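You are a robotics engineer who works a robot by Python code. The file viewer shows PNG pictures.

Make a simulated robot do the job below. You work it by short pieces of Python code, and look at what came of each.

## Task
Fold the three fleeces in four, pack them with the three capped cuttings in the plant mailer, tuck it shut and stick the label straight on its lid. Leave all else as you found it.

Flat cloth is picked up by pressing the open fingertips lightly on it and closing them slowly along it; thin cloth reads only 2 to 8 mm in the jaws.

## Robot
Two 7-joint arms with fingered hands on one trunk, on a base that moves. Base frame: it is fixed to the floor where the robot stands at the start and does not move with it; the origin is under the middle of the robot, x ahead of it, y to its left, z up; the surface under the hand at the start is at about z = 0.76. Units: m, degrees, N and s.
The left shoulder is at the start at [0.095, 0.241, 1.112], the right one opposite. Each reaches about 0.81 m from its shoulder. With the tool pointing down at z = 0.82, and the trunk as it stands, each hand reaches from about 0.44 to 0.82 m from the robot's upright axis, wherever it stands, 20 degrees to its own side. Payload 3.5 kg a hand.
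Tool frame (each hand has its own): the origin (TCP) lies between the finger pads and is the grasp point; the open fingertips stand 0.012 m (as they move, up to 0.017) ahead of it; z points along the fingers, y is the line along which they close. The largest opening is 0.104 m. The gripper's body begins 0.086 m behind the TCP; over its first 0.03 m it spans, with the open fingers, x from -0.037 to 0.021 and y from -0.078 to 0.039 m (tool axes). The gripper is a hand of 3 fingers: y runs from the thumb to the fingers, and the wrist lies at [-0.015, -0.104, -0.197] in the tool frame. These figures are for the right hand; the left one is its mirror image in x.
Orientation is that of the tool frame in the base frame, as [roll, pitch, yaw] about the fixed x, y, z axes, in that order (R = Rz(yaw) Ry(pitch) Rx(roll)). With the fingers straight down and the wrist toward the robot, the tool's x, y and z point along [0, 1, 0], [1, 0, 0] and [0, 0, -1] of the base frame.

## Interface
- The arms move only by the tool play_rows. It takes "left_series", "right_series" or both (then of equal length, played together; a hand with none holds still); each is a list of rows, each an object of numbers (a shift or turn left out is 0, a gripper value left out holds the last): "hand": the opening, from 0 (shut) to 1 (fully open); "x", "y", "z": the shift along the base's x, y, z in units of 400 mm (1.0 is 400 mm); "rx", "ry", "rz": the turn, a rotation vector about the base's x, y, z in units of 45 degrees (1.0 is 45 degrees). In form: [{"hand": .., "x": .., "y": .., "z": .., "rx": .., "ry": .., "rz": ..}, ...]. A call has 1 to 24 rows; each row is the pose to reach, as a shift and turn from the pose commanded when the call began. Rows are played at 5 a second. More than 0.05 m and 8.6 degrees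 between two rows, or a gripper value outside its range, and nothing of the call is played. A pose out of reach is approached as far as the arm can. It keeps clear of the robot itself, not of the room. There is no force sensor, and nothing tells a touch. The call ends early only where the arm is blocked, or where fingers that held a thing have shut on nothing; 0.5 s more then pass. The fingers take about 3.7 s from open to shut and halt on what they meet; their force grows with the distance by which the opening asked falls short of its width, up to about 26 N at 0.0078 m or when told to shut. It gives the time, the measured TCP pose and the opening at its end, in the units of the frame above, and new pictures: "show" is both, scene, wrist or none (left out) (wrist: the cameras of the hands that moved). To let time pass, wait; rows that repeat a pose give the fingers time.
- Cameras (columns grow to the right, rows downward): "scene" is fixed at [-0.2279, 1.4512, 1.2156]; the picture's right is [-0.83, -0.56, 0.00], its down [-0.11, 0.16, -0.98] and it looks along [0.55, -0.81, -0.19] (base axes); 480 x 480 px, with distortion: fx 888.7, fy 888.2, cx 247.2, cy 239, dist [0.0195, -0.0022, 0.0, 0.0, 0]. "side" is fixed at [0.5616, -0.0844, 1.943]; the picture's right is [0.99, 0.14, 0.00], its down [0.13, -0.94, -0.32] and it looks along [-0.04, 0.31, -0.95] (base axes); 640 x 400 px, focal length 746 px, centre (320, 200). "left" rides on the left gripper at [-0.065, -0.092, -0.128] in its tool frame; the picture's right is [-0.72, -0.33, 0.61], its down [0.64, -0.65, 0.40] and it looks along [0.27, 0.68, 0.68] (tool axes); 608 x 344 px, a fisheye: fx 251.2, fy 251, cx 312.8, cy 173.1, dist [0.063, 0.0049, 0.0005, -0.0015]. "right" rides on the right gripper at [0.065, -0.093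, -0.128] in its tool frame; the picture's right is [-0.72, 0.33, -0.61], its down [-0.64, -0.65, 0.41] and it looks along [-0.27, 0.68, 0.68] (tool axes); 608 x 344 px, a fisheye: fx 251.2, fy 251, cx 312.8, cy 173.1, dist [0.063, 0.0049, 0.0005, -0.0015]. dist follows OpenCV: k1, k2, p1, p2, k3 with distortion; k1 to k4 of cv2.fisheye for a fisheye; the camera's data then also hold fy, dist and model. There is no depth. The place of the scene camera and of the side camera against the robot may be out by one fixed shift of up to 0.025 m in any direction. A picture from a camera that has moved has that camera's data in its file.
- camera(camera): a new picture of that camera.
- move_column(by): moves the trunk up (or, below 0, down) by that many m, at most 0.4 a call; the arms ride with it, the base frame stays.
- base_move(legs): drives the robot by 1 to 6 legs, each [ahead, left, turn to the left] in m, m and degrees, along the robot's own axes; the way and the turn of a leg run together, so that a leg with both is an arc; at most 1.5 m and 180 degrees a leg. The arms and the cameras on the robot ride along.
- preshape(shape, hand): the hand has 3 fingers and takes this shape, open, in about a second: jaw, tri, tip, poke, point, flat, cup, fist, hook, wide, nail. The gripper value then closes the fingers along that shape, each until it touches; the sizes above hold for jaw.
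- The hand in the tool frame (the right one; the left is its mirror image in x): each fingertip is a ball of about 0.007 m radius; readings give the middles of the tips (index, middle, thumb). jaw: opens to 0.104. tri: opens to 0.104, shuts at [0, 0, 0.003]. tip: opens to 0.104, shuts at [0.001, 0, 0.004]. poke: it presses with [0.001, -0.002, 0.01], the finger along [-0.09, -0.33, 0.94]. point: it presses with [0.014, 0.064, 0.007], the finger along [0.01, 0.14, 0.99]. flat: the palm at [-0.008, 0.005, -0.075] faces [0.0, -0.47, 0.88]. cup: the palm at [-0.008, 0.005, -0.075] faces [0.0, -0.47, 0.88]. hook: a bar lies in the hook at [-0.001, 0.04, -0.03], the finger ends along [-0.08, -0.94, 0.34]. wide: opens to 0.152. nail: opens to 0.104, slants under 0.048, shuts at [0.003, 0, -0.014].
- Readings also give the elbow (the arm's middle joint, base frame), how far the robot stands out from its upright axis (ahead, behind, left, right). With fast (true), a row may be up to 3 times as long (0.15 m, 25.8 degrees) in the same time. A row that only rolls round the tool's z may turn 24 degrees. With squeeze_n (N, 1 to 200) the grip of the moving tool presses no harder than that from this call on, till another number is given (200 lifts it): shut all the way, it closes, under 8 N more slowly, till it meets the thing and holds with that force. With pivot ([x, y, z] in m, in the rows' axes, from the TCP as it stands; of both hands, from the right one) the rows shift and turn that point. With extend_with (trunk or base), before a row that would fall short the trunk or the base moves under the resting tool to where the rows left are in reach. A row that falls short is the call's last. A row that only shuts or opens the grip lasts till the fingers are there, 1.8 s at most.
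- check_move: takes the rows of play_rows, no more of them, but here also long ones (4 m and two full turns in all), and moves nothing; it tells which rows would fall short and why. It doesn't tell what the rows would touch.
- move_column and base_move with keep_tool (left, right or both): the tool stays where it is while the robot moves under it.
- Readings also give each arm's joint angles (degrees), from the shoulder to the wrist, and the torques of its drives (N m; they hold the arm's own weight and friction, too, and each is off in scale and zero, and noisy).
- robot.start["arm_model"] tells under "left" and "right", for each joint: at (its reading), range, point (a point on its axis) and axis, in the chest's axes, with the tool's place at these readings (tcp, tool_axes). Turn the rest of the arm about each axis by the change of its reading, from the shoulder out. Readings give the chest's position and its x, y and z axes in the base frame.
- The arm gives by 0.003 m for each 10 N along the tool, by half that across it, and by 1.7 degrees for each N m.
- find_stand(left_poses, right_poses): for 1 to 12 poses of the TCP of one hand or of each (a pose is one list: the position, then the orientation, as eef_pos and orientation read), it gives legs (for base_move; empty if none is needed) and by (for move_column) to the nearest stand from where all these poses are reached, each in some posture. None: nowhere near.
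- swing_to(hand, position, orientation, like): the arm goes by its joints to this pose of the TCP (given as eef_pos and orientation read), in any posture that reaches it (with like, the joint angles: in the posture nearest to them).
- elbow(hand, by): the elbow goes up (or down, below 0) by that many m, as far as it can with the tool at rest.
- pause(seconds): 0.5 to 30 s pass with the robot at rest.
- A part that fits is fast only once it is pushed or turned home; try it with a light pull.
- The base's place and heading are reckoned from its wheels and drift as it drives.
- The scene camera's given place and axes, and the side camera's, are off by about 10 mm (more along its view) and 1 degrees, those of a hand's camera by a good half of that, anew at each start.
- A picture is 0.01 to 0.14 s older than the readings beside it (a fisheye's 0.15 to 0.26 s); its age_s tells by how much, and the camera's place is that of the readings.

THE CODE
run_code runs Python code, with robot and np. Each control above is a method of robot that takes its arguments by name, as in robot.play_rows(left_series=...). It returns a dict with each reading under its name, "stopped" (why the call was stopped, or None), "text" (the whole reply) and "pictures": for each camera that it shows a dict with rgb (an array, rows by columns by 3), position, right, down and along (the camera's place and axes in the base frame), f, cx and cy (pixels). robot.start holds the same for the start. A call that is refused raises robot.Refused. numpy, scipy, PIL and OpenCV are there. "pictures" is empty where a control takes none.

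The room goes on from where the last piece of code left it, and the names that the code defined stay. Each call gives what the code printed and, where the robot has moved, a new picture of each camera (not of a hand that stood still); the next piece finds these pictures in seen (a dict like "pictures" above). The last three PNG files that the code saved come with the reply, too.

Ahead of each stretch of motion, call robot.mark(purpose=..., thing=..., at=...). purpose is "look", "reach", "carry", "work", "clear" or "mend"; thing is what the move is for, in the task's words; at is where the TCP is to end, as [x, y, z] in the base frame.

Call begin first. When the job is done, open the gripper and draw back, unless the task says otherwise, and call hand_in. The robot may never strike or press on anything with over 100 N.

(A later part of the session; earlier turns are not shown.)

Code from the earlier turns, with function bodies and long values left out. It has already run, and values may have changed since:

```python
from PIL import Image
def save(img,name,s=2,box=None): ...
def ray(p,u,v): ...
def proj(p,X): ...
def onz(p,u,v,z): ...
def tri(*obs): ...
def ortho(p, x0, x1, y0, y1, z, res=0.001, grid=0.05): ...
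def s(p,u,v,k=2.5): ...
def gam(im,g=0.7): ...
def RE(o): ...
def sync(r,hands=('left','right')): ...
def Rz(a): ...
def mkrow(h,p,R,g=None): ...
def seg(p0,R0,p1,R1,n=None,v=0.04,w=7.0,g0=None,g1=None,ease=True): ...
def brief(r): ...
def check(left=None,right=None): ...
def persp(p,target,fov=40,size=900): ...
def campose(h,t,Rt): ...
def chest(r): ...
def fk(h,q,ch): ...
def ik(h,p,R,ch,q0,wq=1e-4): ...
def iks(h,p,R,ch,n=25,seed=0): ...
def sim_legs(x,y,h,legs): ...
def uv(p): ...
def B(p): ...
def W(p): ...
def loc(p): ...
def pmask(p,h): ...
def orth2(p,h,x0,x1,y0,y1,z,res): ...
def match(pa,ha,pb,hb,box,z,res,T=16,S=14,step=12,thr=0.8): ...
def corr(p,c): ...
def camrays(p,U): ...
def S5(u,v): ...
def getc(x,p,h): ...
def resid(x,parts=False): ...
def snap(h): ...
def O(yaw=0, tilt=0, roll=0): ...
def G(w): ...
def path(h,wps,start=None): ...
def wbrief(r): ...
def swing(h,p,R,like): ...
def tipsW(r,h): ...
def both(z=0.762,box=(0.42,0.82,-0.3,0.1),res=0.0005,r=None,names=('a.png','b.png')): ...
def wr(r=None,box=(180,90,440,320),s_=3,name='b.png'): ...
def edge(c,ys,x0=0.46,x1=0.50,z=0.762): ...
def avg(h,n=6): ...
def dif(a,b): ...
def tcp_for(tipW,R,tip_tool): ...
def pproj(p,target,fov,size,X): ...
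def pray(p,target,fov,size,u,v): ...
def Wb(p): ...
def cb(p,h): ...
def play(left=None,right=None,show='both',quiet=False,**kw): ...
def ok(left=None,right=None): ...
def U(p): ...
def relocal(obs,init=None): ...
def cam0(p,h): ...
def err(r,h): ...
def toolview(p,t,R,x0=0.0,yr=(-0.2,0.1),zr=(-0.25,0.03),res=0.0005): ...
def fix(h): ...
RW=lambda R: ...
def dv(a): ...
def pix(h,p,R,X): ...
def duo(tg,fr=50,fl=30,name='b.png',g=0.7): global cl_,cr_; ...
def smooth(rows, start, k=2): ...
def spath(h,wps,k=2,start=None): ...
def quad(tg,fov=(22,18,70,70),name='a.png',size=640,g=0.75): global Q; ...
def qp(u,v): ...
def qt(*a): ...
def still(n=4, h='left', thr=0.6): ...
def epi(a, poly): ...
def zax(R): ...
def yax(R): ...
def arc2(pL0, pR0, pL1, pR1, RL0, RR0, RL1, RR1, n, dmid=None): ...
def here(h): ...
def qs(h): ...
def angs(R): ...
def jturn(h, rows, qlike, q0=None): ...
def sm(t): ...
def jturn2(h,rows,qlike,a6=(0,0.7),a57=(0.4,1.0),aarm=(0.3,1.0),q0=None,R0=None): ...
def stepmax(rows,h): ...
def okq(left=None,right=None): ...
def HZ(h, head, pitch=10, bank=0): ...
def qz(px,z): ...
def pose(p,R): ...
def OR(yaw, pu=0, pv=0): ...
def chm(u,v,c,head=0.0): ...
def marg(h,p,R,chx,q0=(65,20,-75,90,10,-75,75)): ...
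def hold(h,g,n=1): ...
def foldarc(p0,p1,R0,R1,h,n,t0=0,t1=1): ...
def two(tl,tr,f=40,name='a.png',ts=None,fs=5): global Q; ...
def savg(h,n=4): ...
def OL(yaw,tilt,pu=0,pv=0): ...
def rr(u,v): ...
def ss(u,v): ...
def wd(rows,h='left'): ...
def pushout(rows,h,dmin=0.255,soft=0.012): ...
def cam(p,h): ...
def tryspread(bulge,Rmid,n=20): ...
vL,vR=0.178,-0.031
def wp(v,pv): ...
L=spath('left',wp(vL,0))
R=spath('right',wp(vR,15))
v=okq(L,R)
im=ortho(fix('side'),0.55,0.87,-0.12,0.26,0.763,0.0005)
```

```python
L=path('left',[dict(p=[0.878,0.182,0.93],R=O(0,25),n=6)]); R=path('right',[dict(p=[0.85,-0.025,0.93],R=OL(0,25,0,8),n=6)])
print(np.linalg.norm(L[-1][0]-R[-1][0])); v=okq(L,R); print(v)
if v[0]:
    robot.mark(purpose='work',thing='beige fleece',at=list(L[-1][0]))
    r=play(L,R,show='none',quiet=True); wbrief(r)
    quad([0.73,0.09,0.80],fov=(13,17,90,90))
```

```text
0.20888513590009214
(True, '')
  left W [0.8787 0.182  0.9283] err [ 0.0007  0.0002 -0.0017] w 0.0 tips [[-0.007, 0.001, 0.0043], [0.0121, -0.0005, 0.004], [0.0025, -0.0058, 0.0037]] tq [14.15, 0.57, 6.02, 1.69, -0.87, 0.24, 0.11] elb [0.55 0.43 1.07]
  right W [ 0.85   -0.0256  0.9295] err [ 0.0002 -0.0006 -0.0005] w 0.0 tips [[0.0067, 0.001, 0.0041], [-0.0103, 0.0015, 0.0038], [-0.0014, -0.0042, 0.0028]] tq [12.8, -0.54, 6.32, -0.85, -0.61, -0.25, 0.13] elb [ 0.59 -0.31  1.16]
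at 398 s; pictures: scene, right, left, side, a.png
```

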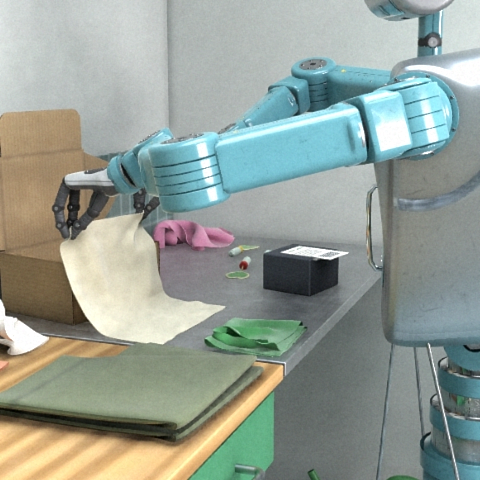

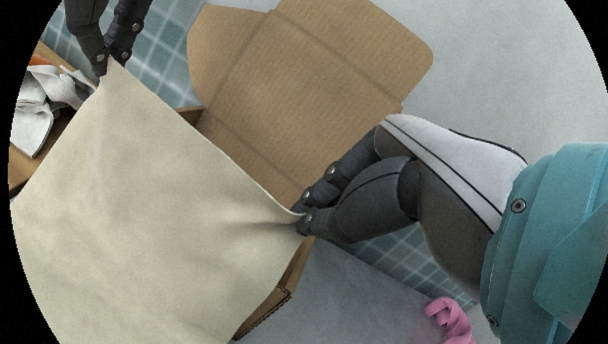

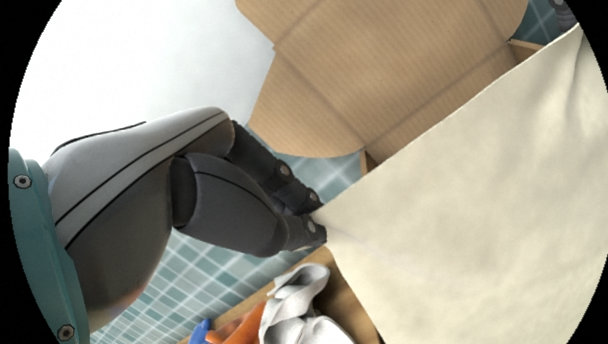

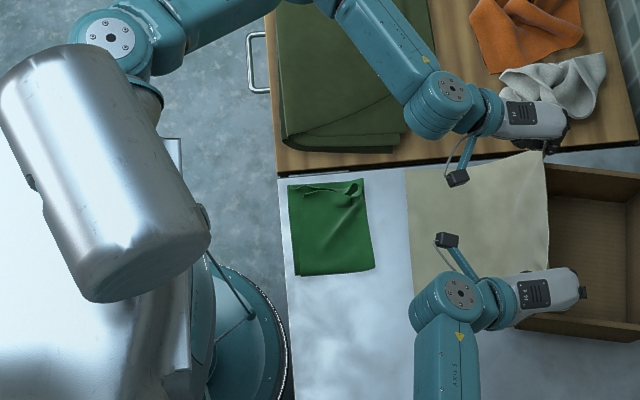

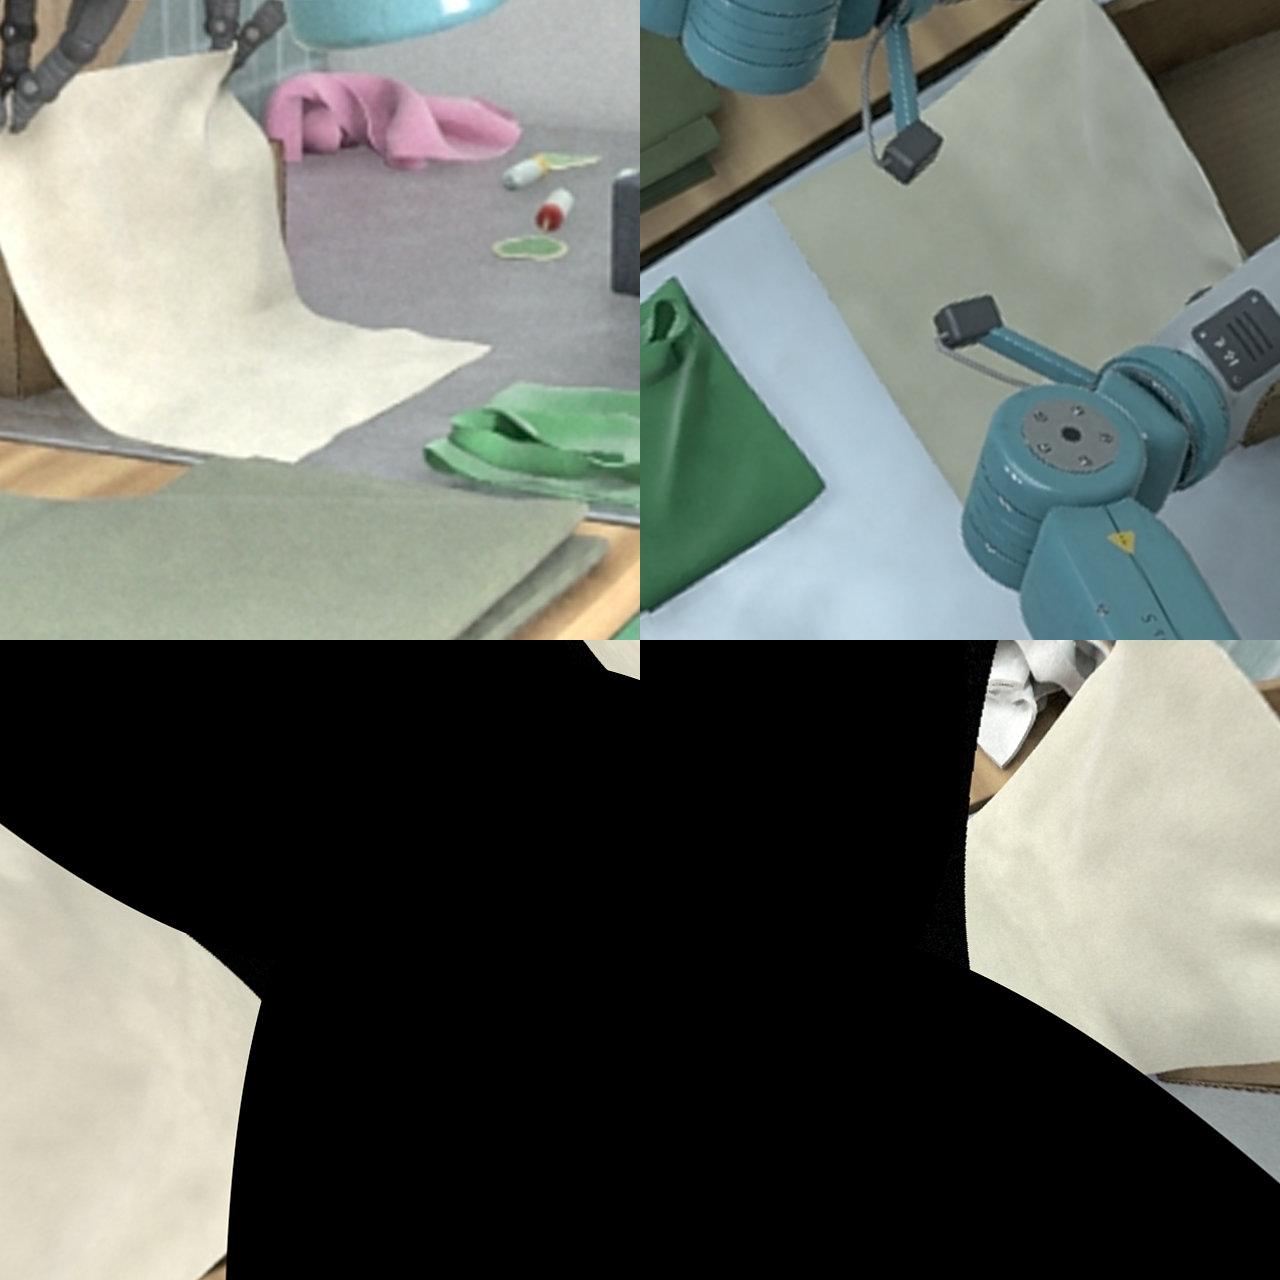

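```python
print('A',qt((293,463),(770,205)), qz((770,205),0.762),'B',qz((490,347),0.762),qz((490,347),0.765),'hem',qz((960,505),0.762),qz((860,355),0.762))
print('left hem',qz((860,152),0.762),'right hem',qz((340,322),0.762))
```

```text
A (array([0.6856, 0.2216, 0.7617]), [0.0018, 0.0018]) [0.6873 0.2223 0.762 ] B [ 0.6724 -0.0234  0.762 ] [ 0.6685 -0.0135  0.765 ] hem [0.6739 0.0105 0.762 ] [0.6781 0.1157 0.762 ]
left hem [0.7495 0.2193 0.762 ] right hem [ 0.7755 -0.0371  0.762 ]
at 398 s; pictures: none, as the robot has not moved
```

```python
L=spath('left',[dict(p=[0.812,0.195,0.895],R=O(3,26),n=5),dict(p=[0.745,0.202,0.84],R=O(3,31),n=5),dict(p=[0.704,0.203,0.785],R=O(3,35),n=5)])
R=spath('right',[dict(p=[0.787,-0.013,0.897],R=OL(3,26,0,8),n=5),dict(p=[0.728,-0.007,0.84],R=OL(3,31,0,8),n=5),dict(p=[0.688,-0.006,0.786],R=OL(3,35,0,6),n=5)])
print(max(np.linalg.norm(a[0]-c[0]) for a,c in zip(L,R))); v=okq(L,R); print(v)
if v[0]:
    robot.mark(purpose='work',thing='beige fleece',at=list(L[-1][0]))
    r=play(L,R,show='none',quiet=True); wbrief(r)
    quad([0.74,0.10,0.78],fov=(13,17,90,90))
```

```text
0.20966883225398572
(True, '')
  left W [0.7037 0.2031 0.7827] err [-0.0004  0.     -0.0023] w 0.0 tips [[-0.007, 0.001, 0.0043], [0.0124, -0.0008, 0.0042], [0.0023, -0.0067, 0.0037]] tq [9.33, 2.18, 4.22, 4.06, -0.83, -0.14, 0.02] elb [0.46 0.47 0.98]
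  right W [ 0.6878 -0.0065  0.7857] err [-0.0001 -0.0005 -0.0003] w 0.0 tips [[0.0067, 0.001, 0.0041], [-0.0103, 0.0015, 0.0038], [-0.0014, -0.0042, 0.0028]] tq [9.7, -0.54, 4.37, 2.74, -0.63, -0.4, 0.1] elb [ 0.57 -0.28  1.  ]
at 401 s; pictures: scene, right, left, side, a.png
```

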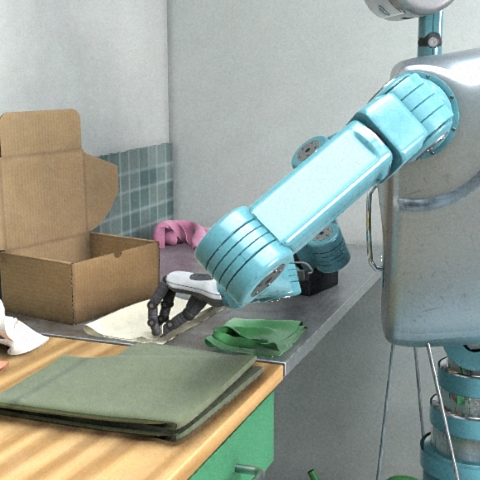

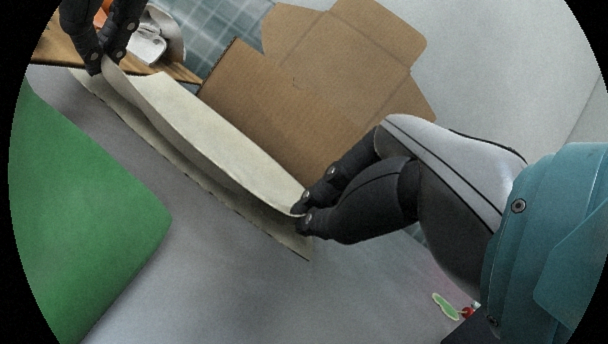

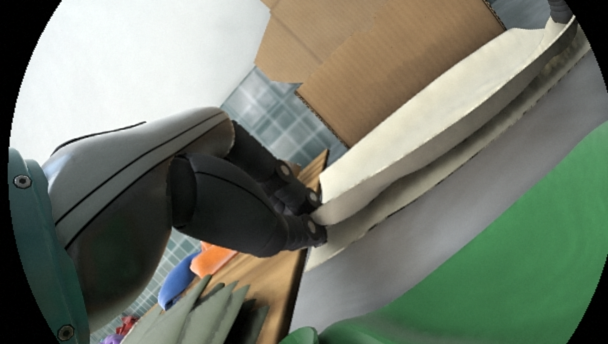

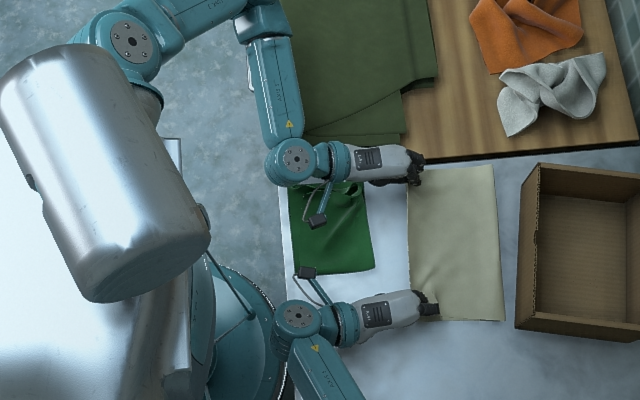

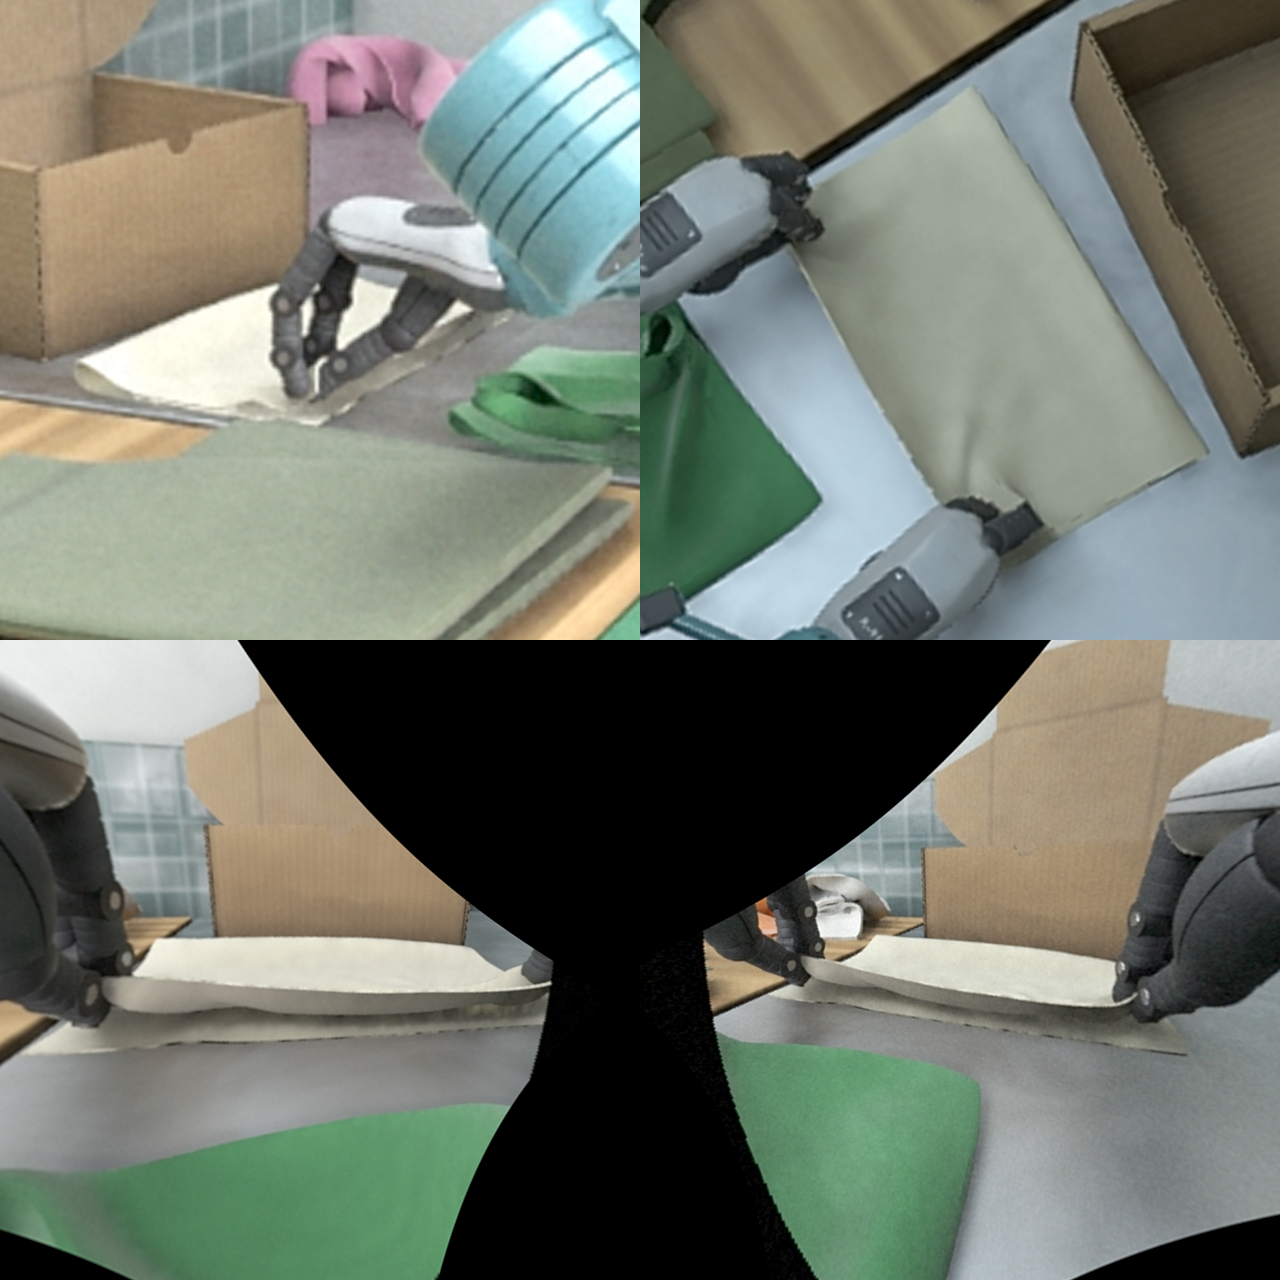

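```python
eL=np.array(here('left')); eR=np.array(here('right')); g=G(0.022)
Lp=hold('left',g)+spath('left',[dict(p=eL+[-0.035,0.002,0.004],n=4),dict(p=eL+[-0.04,-0.04,0.09],R=OR(-25,20),n=6)],k=1)
Rp=hold('right',g)+spath('right',[dict(p=eR+[-0.045,-0.003,0.004],n=4),dict(p=eR+[-0.05,-0.03,0.09],R=OR(28,20),n=6)],k=1)
print(stepmax(Lp,'left'),stepmax(Rp,'right'))
if ok(Lp,Rp):
    robot.mark(purpose='clear',thing='beige fleece',at=list(Rp[-1][0]))
    r=play(Lp,Rp,show='none',quiet=True); wbrief(r); print(qs('left'),qs('right'))
    still(2)
    cd=fix('side'); cl=snap('left'); cr=snap('right')
    Image.fromarray(np.concatenate([gam(ortho(c,0.63,0.87,-0.10,0.26,0.763,0.0005,0.02),.8) for c in (cd,cl,cr)],0)).save('b.png')
```

```text
(5.2, np.float64(0.016)) (5.4, np.float64(0.015))
  left W [0.6641 0.1628 0.8736] err [ 0.0001 -0.0002 -0.0014] w 0.0231 tips [[-0.0058, 0.0193, 0.0041], [0.0115, 0.0182, 0.004], [0.0011, -0.0196, 0.0023]] tq [8.76, 1.47, 4.45, 2.34, -0.81, 0.17, 0.1] elb [0.48 0.5  1.06]
  right W [ 0.6379 -0.0365  0.8752] err [-0.     -0.0005 -0.0008] w 0.022 tips [[0.0066, 0.0183, 0.0039], [-0.0112, 0.0188, 0.0038], [-0.0001, -0.0187, 0.0032]] tq [8.88, -0.67, 5.15, 1.98, -0.59, -0.17, 0.1] elb [ 0.57 -0.36  1.08]
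[ 79.9  55.5 -95.6 143.    9.5 -71.5  72.1] [  92.5   34.3 -109.5  142.8   10.6  -86.6   87. ]
diff 27.9 None |
at 405 s; pictures: scene, right, left, side, b.png
```

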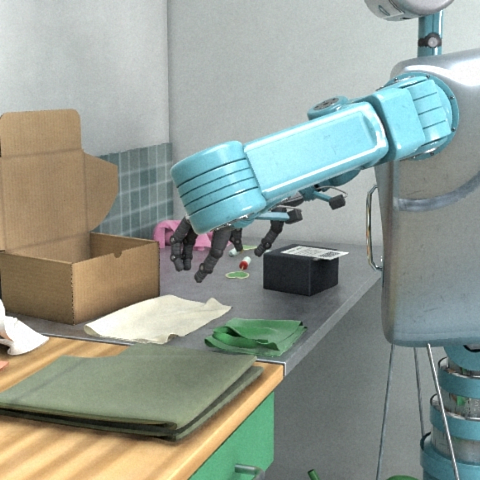

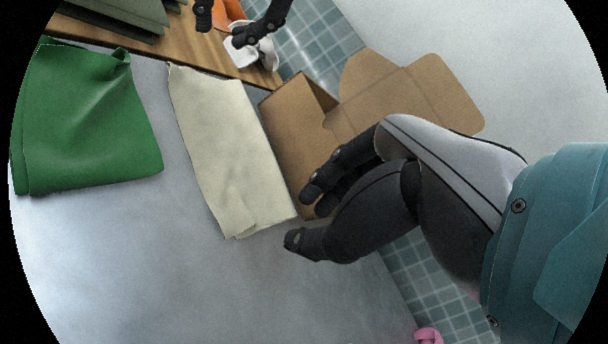

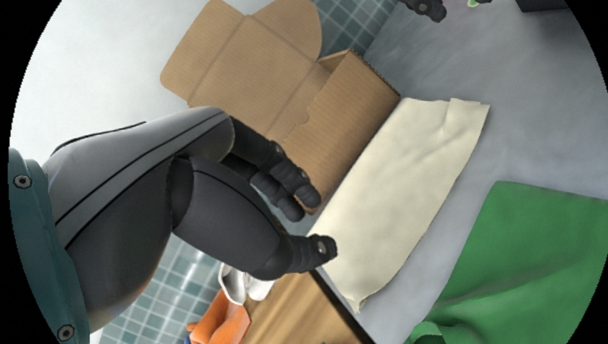

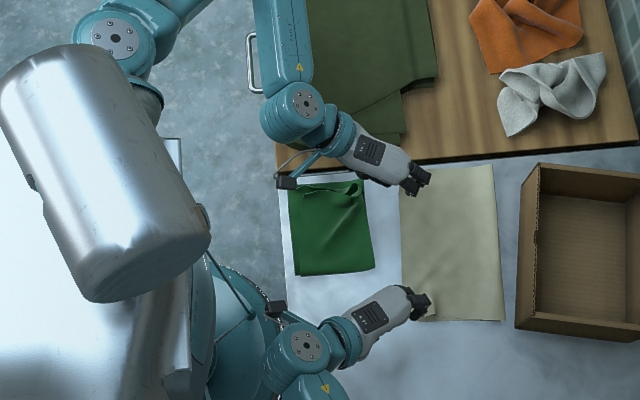

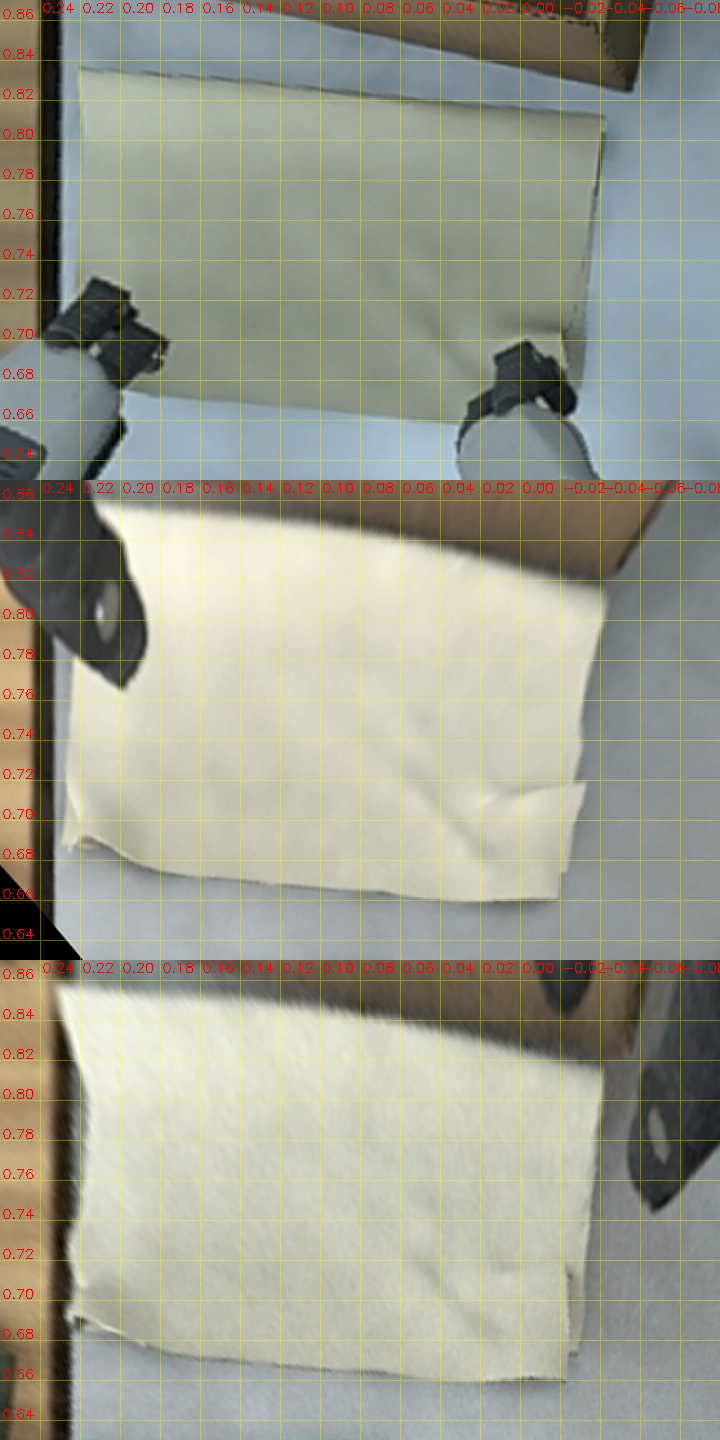

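```python
RLp=O(-92,-1); RRp=OL(85,2.5,4)
gL=np.array([0.778,-0.029,0.7708]); gR=np.array([0.692,-0.0155,0.7718])
Lp=spath('left',[dict(p=(0.75,0.03,0.86),R=OR(-72,6),n=9,g0=G(0.022),g1=G(0.026)),dict(p=gL+[0,0,0.03],R=RLp,n=6),dict(p=gL,n=4,ease=True)],k=1)
Rp=spath('right',[dict(p=(0.66,-0.05,0.86),R=OR(70,8),n=9,g0=G(0.022),g1=G(0.035)),dict(p=gR+[-0.003,0,0.03],R=RRp,n=6),dict(p=gR+[0,0,0.001],n=4,ease=True)],k=1)
print(stepmax(Lp,'left'),stepmax(Rp,'right'),wd(Lp),wd(Rp,'right'))
eL=np.array([0.797,0.180,0.790]); eR=np.array([0.712,0.180,0.788]); RL1=O(-95,8); RR1=O(83,-8)
print(okq(Lp,Rp)); print(okq(Lp+foldarc(gL,eL,RLp,RL1,0.085,14),Rp+foldarc(gR,eR,RRp,RR1,0.085,14)))
```

```text
(5.4, np.float64(0.018)) (4.8, np.float64(0.012)) [0.255 0.274 0.293 0.314 0.337 0.36  0.385 0.41  0.434 0.454 0.472 0.49
 0.509 0.527 0.542 0.548 0.55  0.553 0.555] [0.244 0.249 0.256 0.264 0.274 0.284 0.296 0.308 0.322 0.335 0.35  0.364
 0.379 0.394 0.405 0.412 0.415 0.419 0.422]
(True, '')
(True, '')
at 405 s; pictures: scene, side
```

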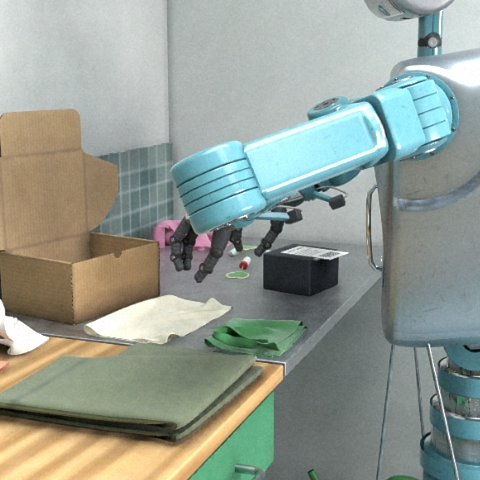

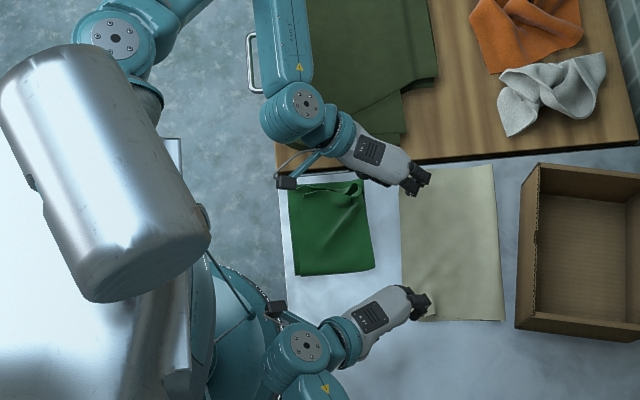

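```python
robot.mark(purpose='reach',thing='beige fleece',at=list(B(gR)))
r=play(Lp,Rp,show='none',quiet=True); wbrief(r)
print(tipsW(r,'left'),tipsW(r,'right'))
two(gL+[-0.01,0,-0.005],gR+[0.01,0,-0.005],50,fs=6)
```

```text
left W [ 0.7783 -0.0292  0.7724] err [ 0.0004 -0.0002  0.0016] w 0.0268 tips [[-0.0058, 0.0193, 0.0041], [0.0109, 0.0192, 0.0043], [-0.0002, -0.0207, 0.0034]] tq [13.82, -1.78, 2.73, 0.8, 0.09, 0.11, 0.05] elb [0.59 0.25 1.04]
  right W [ 0.6921 -0.015   0.7741] err [-0.0001  0.0005  0.0013] w 0.0335 tips [[0.0058, 0.024, 0.0043], [-0.0116, 0.024, 0.0036], [0.0001, -0.0246, 0.0026]] tq [11.0, -0.82, 4.3, 0.08, 0.0, 0.18, -0.04] elb [ 0.58 -0.34  1.12]
[[ 0.7719 -0.0483  0.768 ]
 [ 0.7886 -0.0487  0.7679]
 [ 0.7789 -0.0085  0.7693]] [[ 0.6886  0.0096  0.7707]
 [ 0.7059  0.008   0.7726]
 [ 0.6901 -0.0394  0.7702]]
at 409 s; pictures: scene, right, left, side, a.png
```

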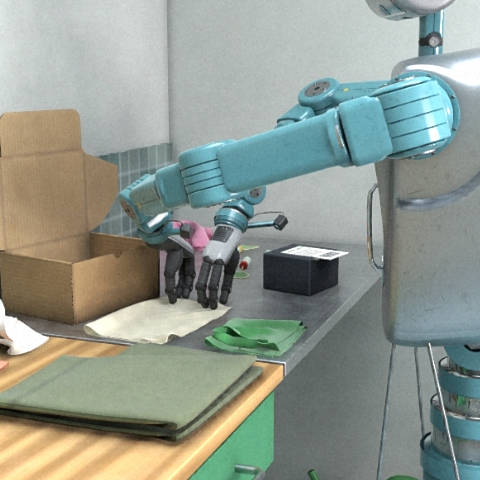

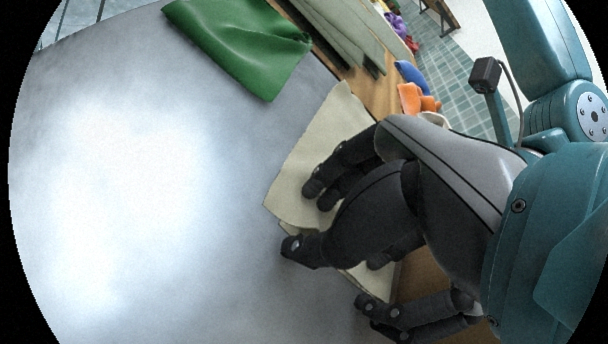

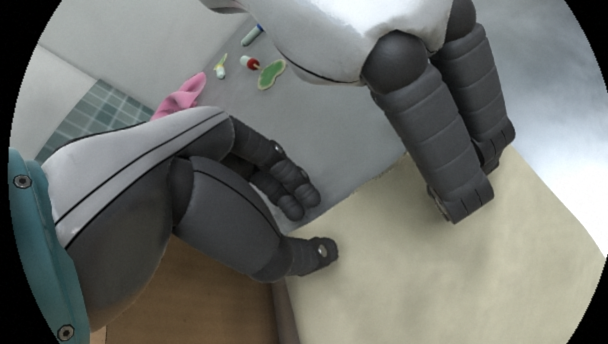

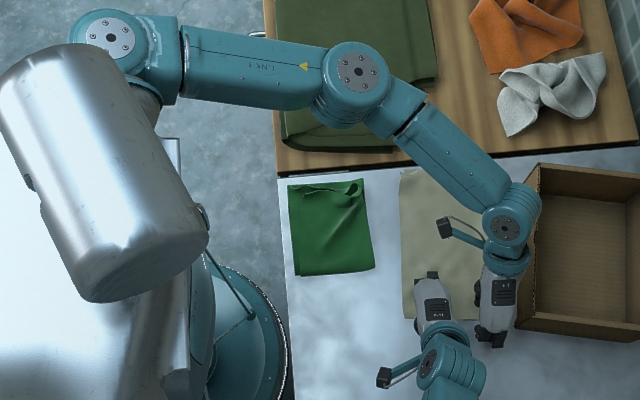

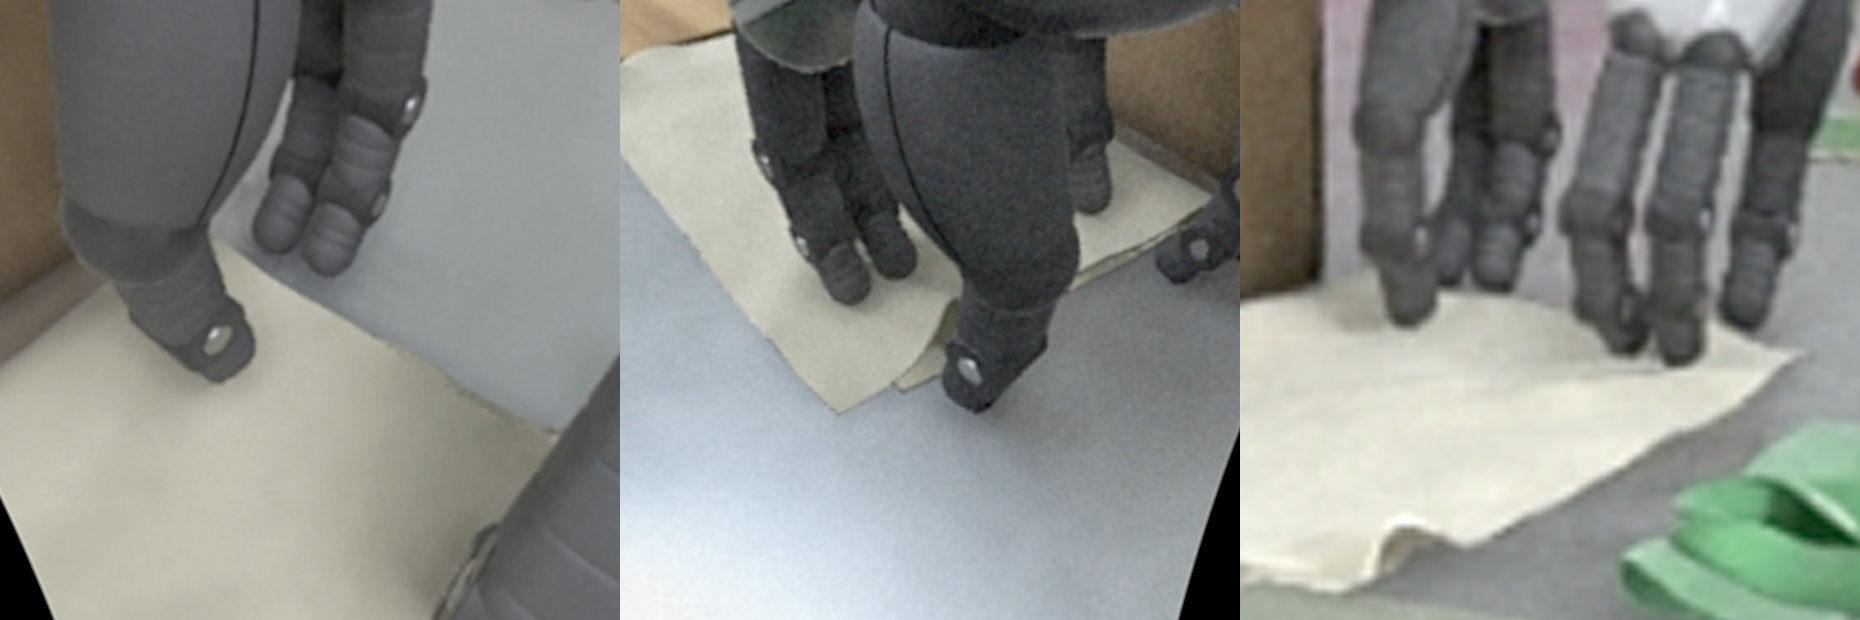

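```python
Rp=path('right',[dict(p=gR,n=1),dict(p=gR+[0.0005,0.0065,0],n=4,g0=G(0.035),g1=G(0.016),ease=False)])
Rp+=[(Rp[-1][0],Rp[-1][1],0.0)]*2
Lp=hold('left',G(0.026),5)+hold('left',0.0,2)
r=play(Lp,Rp,show='none',quiet=True,squeeze_n=14); wbrief(r)
two(gL+[-0.01,0,-0.005],gR+[0.01,0,-0.005],50,fs=6,name='b.png')
robot.mark(purpose='work',thing='beige fleece',at=list(B(eR)))
Lp=path('left',[dict(p=gL+[0.001,0.010,0.03],n=4)]);Rp=path('right',[dict(p=gR+[0.001,0.014,0.03],n=4)])
r=play(Lp,Rp,show='none',quiet=True); wbrief(r)
two(here('left')+[-0.01,0,-0.015],here('right')+[0.01,0,-0.015],50,fs=6)
```

```text
left W [ 0.7775 -0.0297  0.7725] err [-0.0003 -0.0008  0.0017] w 0.0 tips [[-0.0074, -0.0018, 0.0024], [0.0116, 0.0008, 0.0039], [0.0013, -0.0115, 0.0029]] tq [13.8, -0.52, 2.99, 0.18, -0.21, 0.5, -0.11] elb [0.59 0.25 1.04]
  right W [ 0.6925 -0.0088  0.7721] err [-0.      0.0002  0.0003] w 0.0088 tips [[0.0049, 0.0102, 0.0027], [-0.0108, 0.0077, 0.002], [0.0014, -0.0027, 0.0005]] tq [10.18, -0.56, 4.37, 1.11, 0.32, 0.03, 0.1] elb [ 0.59 -0.33  1.12]
  left W [ 0.7786 -0.0187  0.799 ] err [-0.0005  0.0002 -0.0018] w 0.0 tips [[-0.002, 0.0019, 0.0032], [0.0118, 0.0003, 0.0042], [0.002, -0.0111, 0.0028]] tq [17.9, -1.03, 5.26, -0.25, 0.16, 0.64, -0.05] elb [0.6  0.27 1.06]
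  right W [ 0.6935 -0.0019  0.8008] err [ 0.0006 -0.0003 -0.001 ] w 0.0072 tips [[0.0062, 0.009, 0.0023], [-0.0108, 0.0077, 0.002], [0.0005, -0.0047, -0.0003]] tq [11.76, -0.56, 6.11, 1.42, 0.55, 0.11, 0.09] elb [ 0.59 -0.33  1.14]
at 414 s; pictures: scene, right, left, side, b.png, a.png
```

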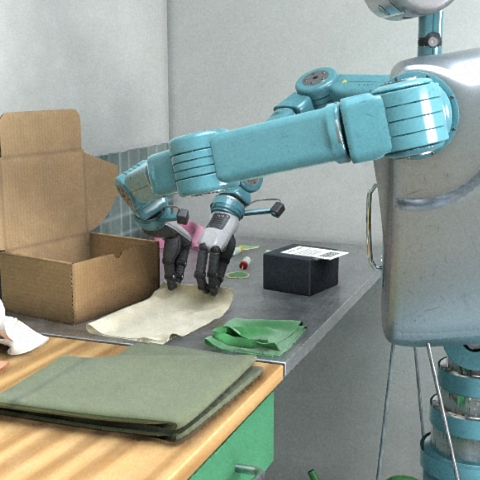

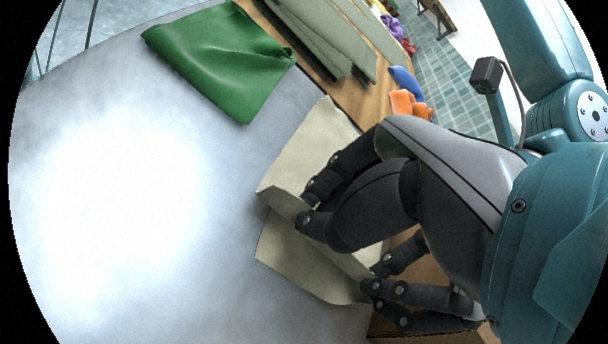

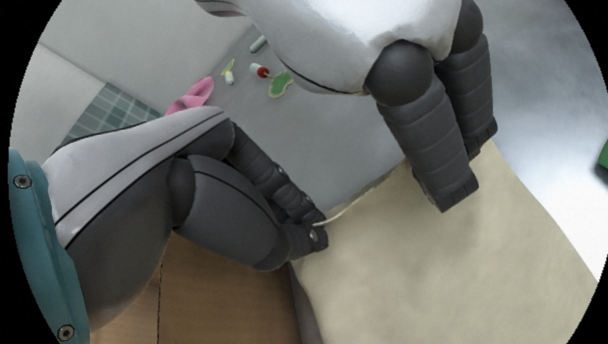

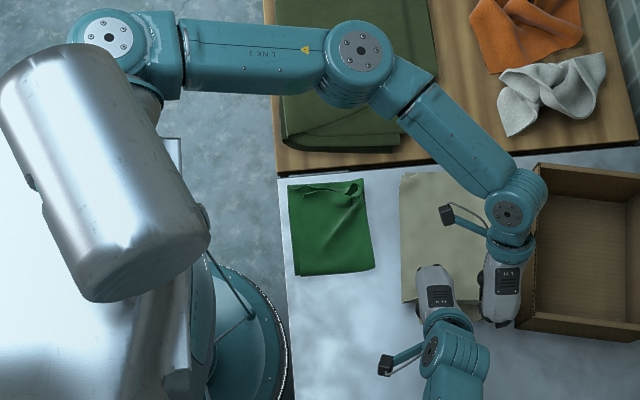

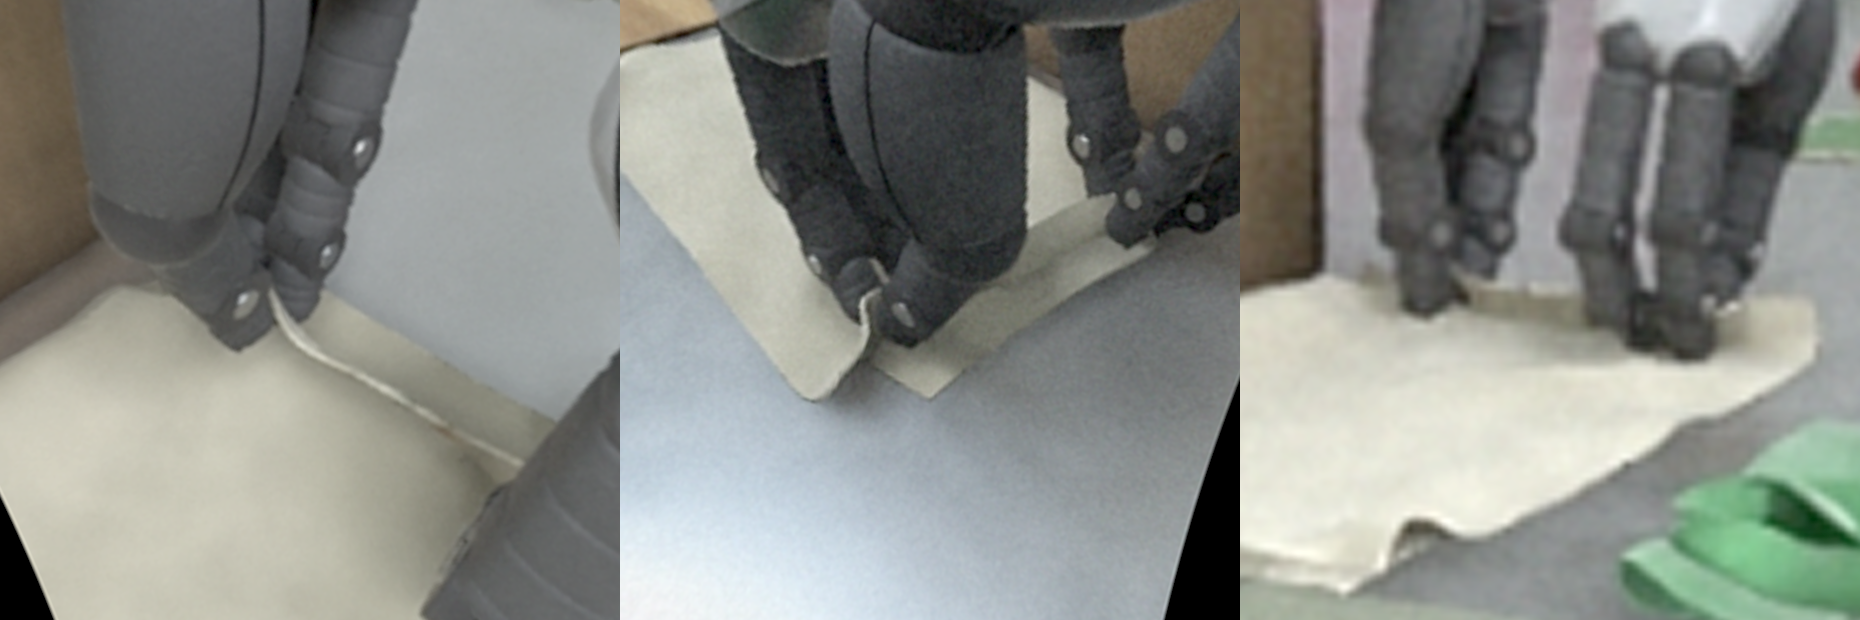

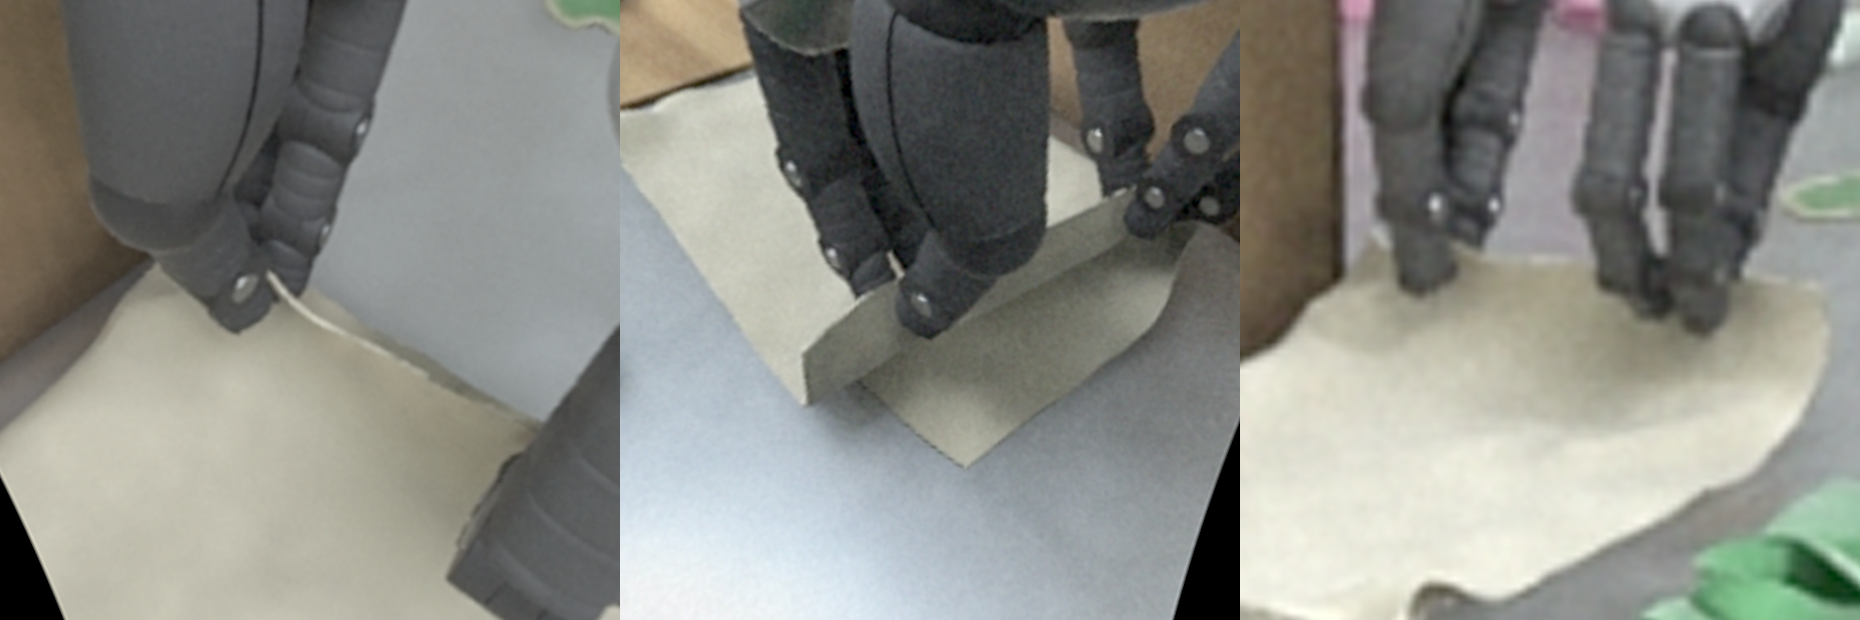

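```python
quad([0.74,-0.03,0.775],fov=(6,9,70,62),size=700,g=0.55)
```

```text
at 414 s; pictures: a.png
```

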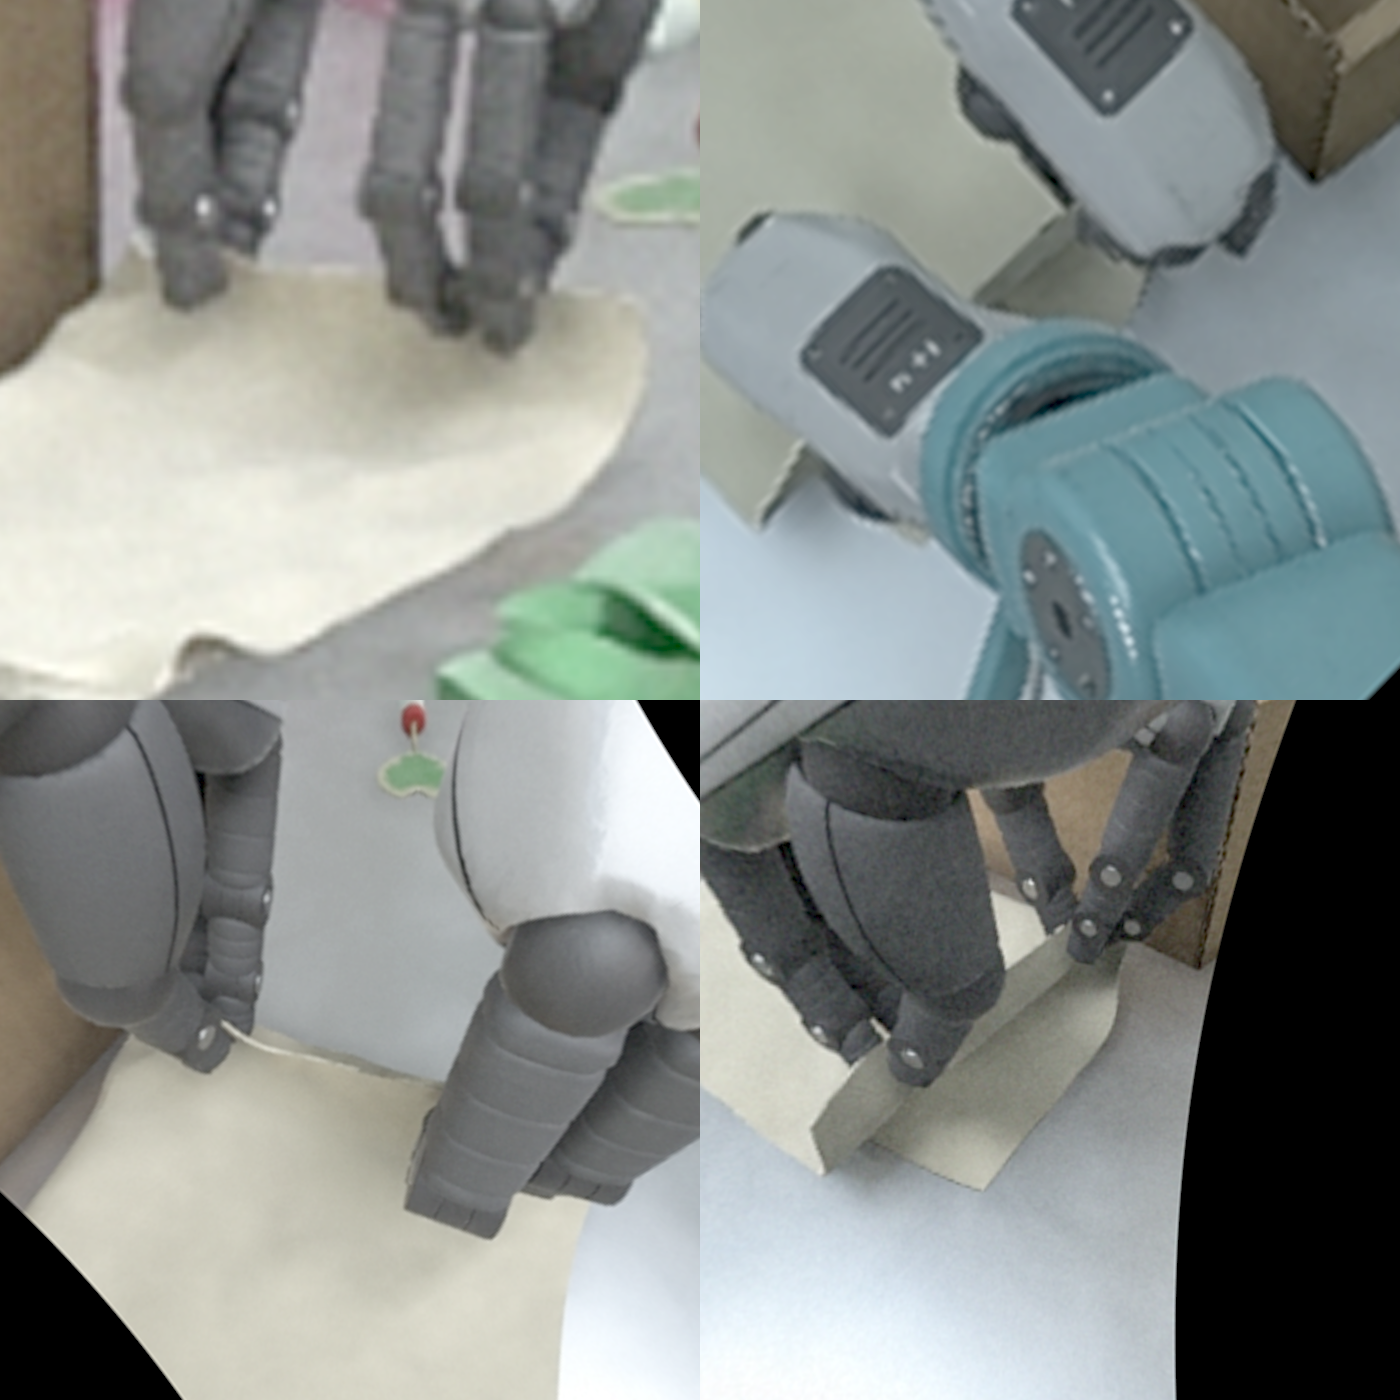

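```python
for px in ((985,1190),(1020,1140),(1060,1095),(1108,1040),(1117,1000)): print(px,qz(px,0.7615))
print(qt((985,1190),(922,540)), qt((1108,1040),(1135,318)), qt((1117,990),(1148,272)))
print('top corner',qt((824,1172),(762,527)),qt((812,1125),(635,298)))
```

```text
(985, 1190) [ 0.6854 -0.0378  0.7615]
(1020, 1140) [ 0.7079 -0.0369  0.7615]
(1060, 1095) [ 0.7329 -0.0387  0.7615]
(1108, 1040) [ 0.7685 -0.041   0.7615]
(1117, 1000) [ 0.7932 -0.0332  0.7615]
(array([ 0.681 , -0.0376,  0.7668]), [0.0031, 0.0031]) (array([ 0.7634, -0.0421,  0.7666]), [0.0009, 0.0009]) (array([ 0.7717, -0.04  ,  0.7855]), [0.0013, 0.0013])
top corner (array([ 0.6545, -0.0033,  0.7841]), [0.0019, 0.0019]) (array([ 0.6563, -0.006 ,  0.8039]), [0.0023, 0.0023])
at 414 s; pictures: none, as the robot has not moved
```

```python
pL=np.array(here('left')); pR=np.array(here('right'))
aL=np.array([0.780,-0.022,0.781]); aR=np.array([0.694,-0.011,0.780])
Lp=path('left',[dict(p=aL,n=3),dict(p=aL+[0,-0.006,0],n=4,g0=0.0,g1=G(0.022),ease=False)])
Rp=path('right',[dict(p=aR,n=3),dict(p=aR+[0,-0.008,0],n=4,g0=0.05,g1=G(0.026),ease=False)])
Lp+=spath('left',[dict(p=aL+[-0.002,-0.036,0.001],n=3),dict(p=aL+[-0.003,-0.04,0.04],n=3),dict(p=(0.783,0.05,0.83),n=6,g0=G(0.022),g1=G(0.05))],k=1,start=Lp[-1])
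Rp+=spath('right',[dict(p=aR+[-0.002,-0.042,0.001],n=3),dict(p=aR+[-0.003,-0.046,0.04],n=3),dict(p=(0.698,0.05,0.83),n=6,g0=G(0.026),g1=G(0.05))],k=1,start=Rp[-1])
if ok(Lp,Rp):
    robot.mark(purpose='mend',thing='beige fleece',at=list(Rp[-1][0]))
    r=play(Lp,Rp,show='none',quiet=True); wbrief(r)
    quad([0.74,0.06,0.765],fov=(11,16,100,100),size=700,g=0.7)
```

```text
left W [0.7831 0.05   0.8283] err [ 0.0001 -0.     -0.0017] w 0.0484 tips [[-0.006, 0.0315, 0.0043], [0.0104, 0.0321, 0.0044], [0.0003, -0.032, 0.0033]] tq [16.63, -0.7, 5.22, 0.53, 0.52, 0.19, 0.04] elb [0.59 0.33 1.08]
  right W [0.6981 0.0496 0.8291] err [ 0.0002 -0.0003 -0.0009] w 0.0485 tips [[0.0056, 0.0325, 0.0042], [-0.011, 0.0312, 0.0047], [-0.0001, -0.0329, 0.0032]] tq [12.26, 0.04, 5.83, -0.14, 0.3, 0.54, 0.02] elb [ 0.6  -0.29  1.16]
at 418 s; pictures: scene, right, left, side, a.png
```

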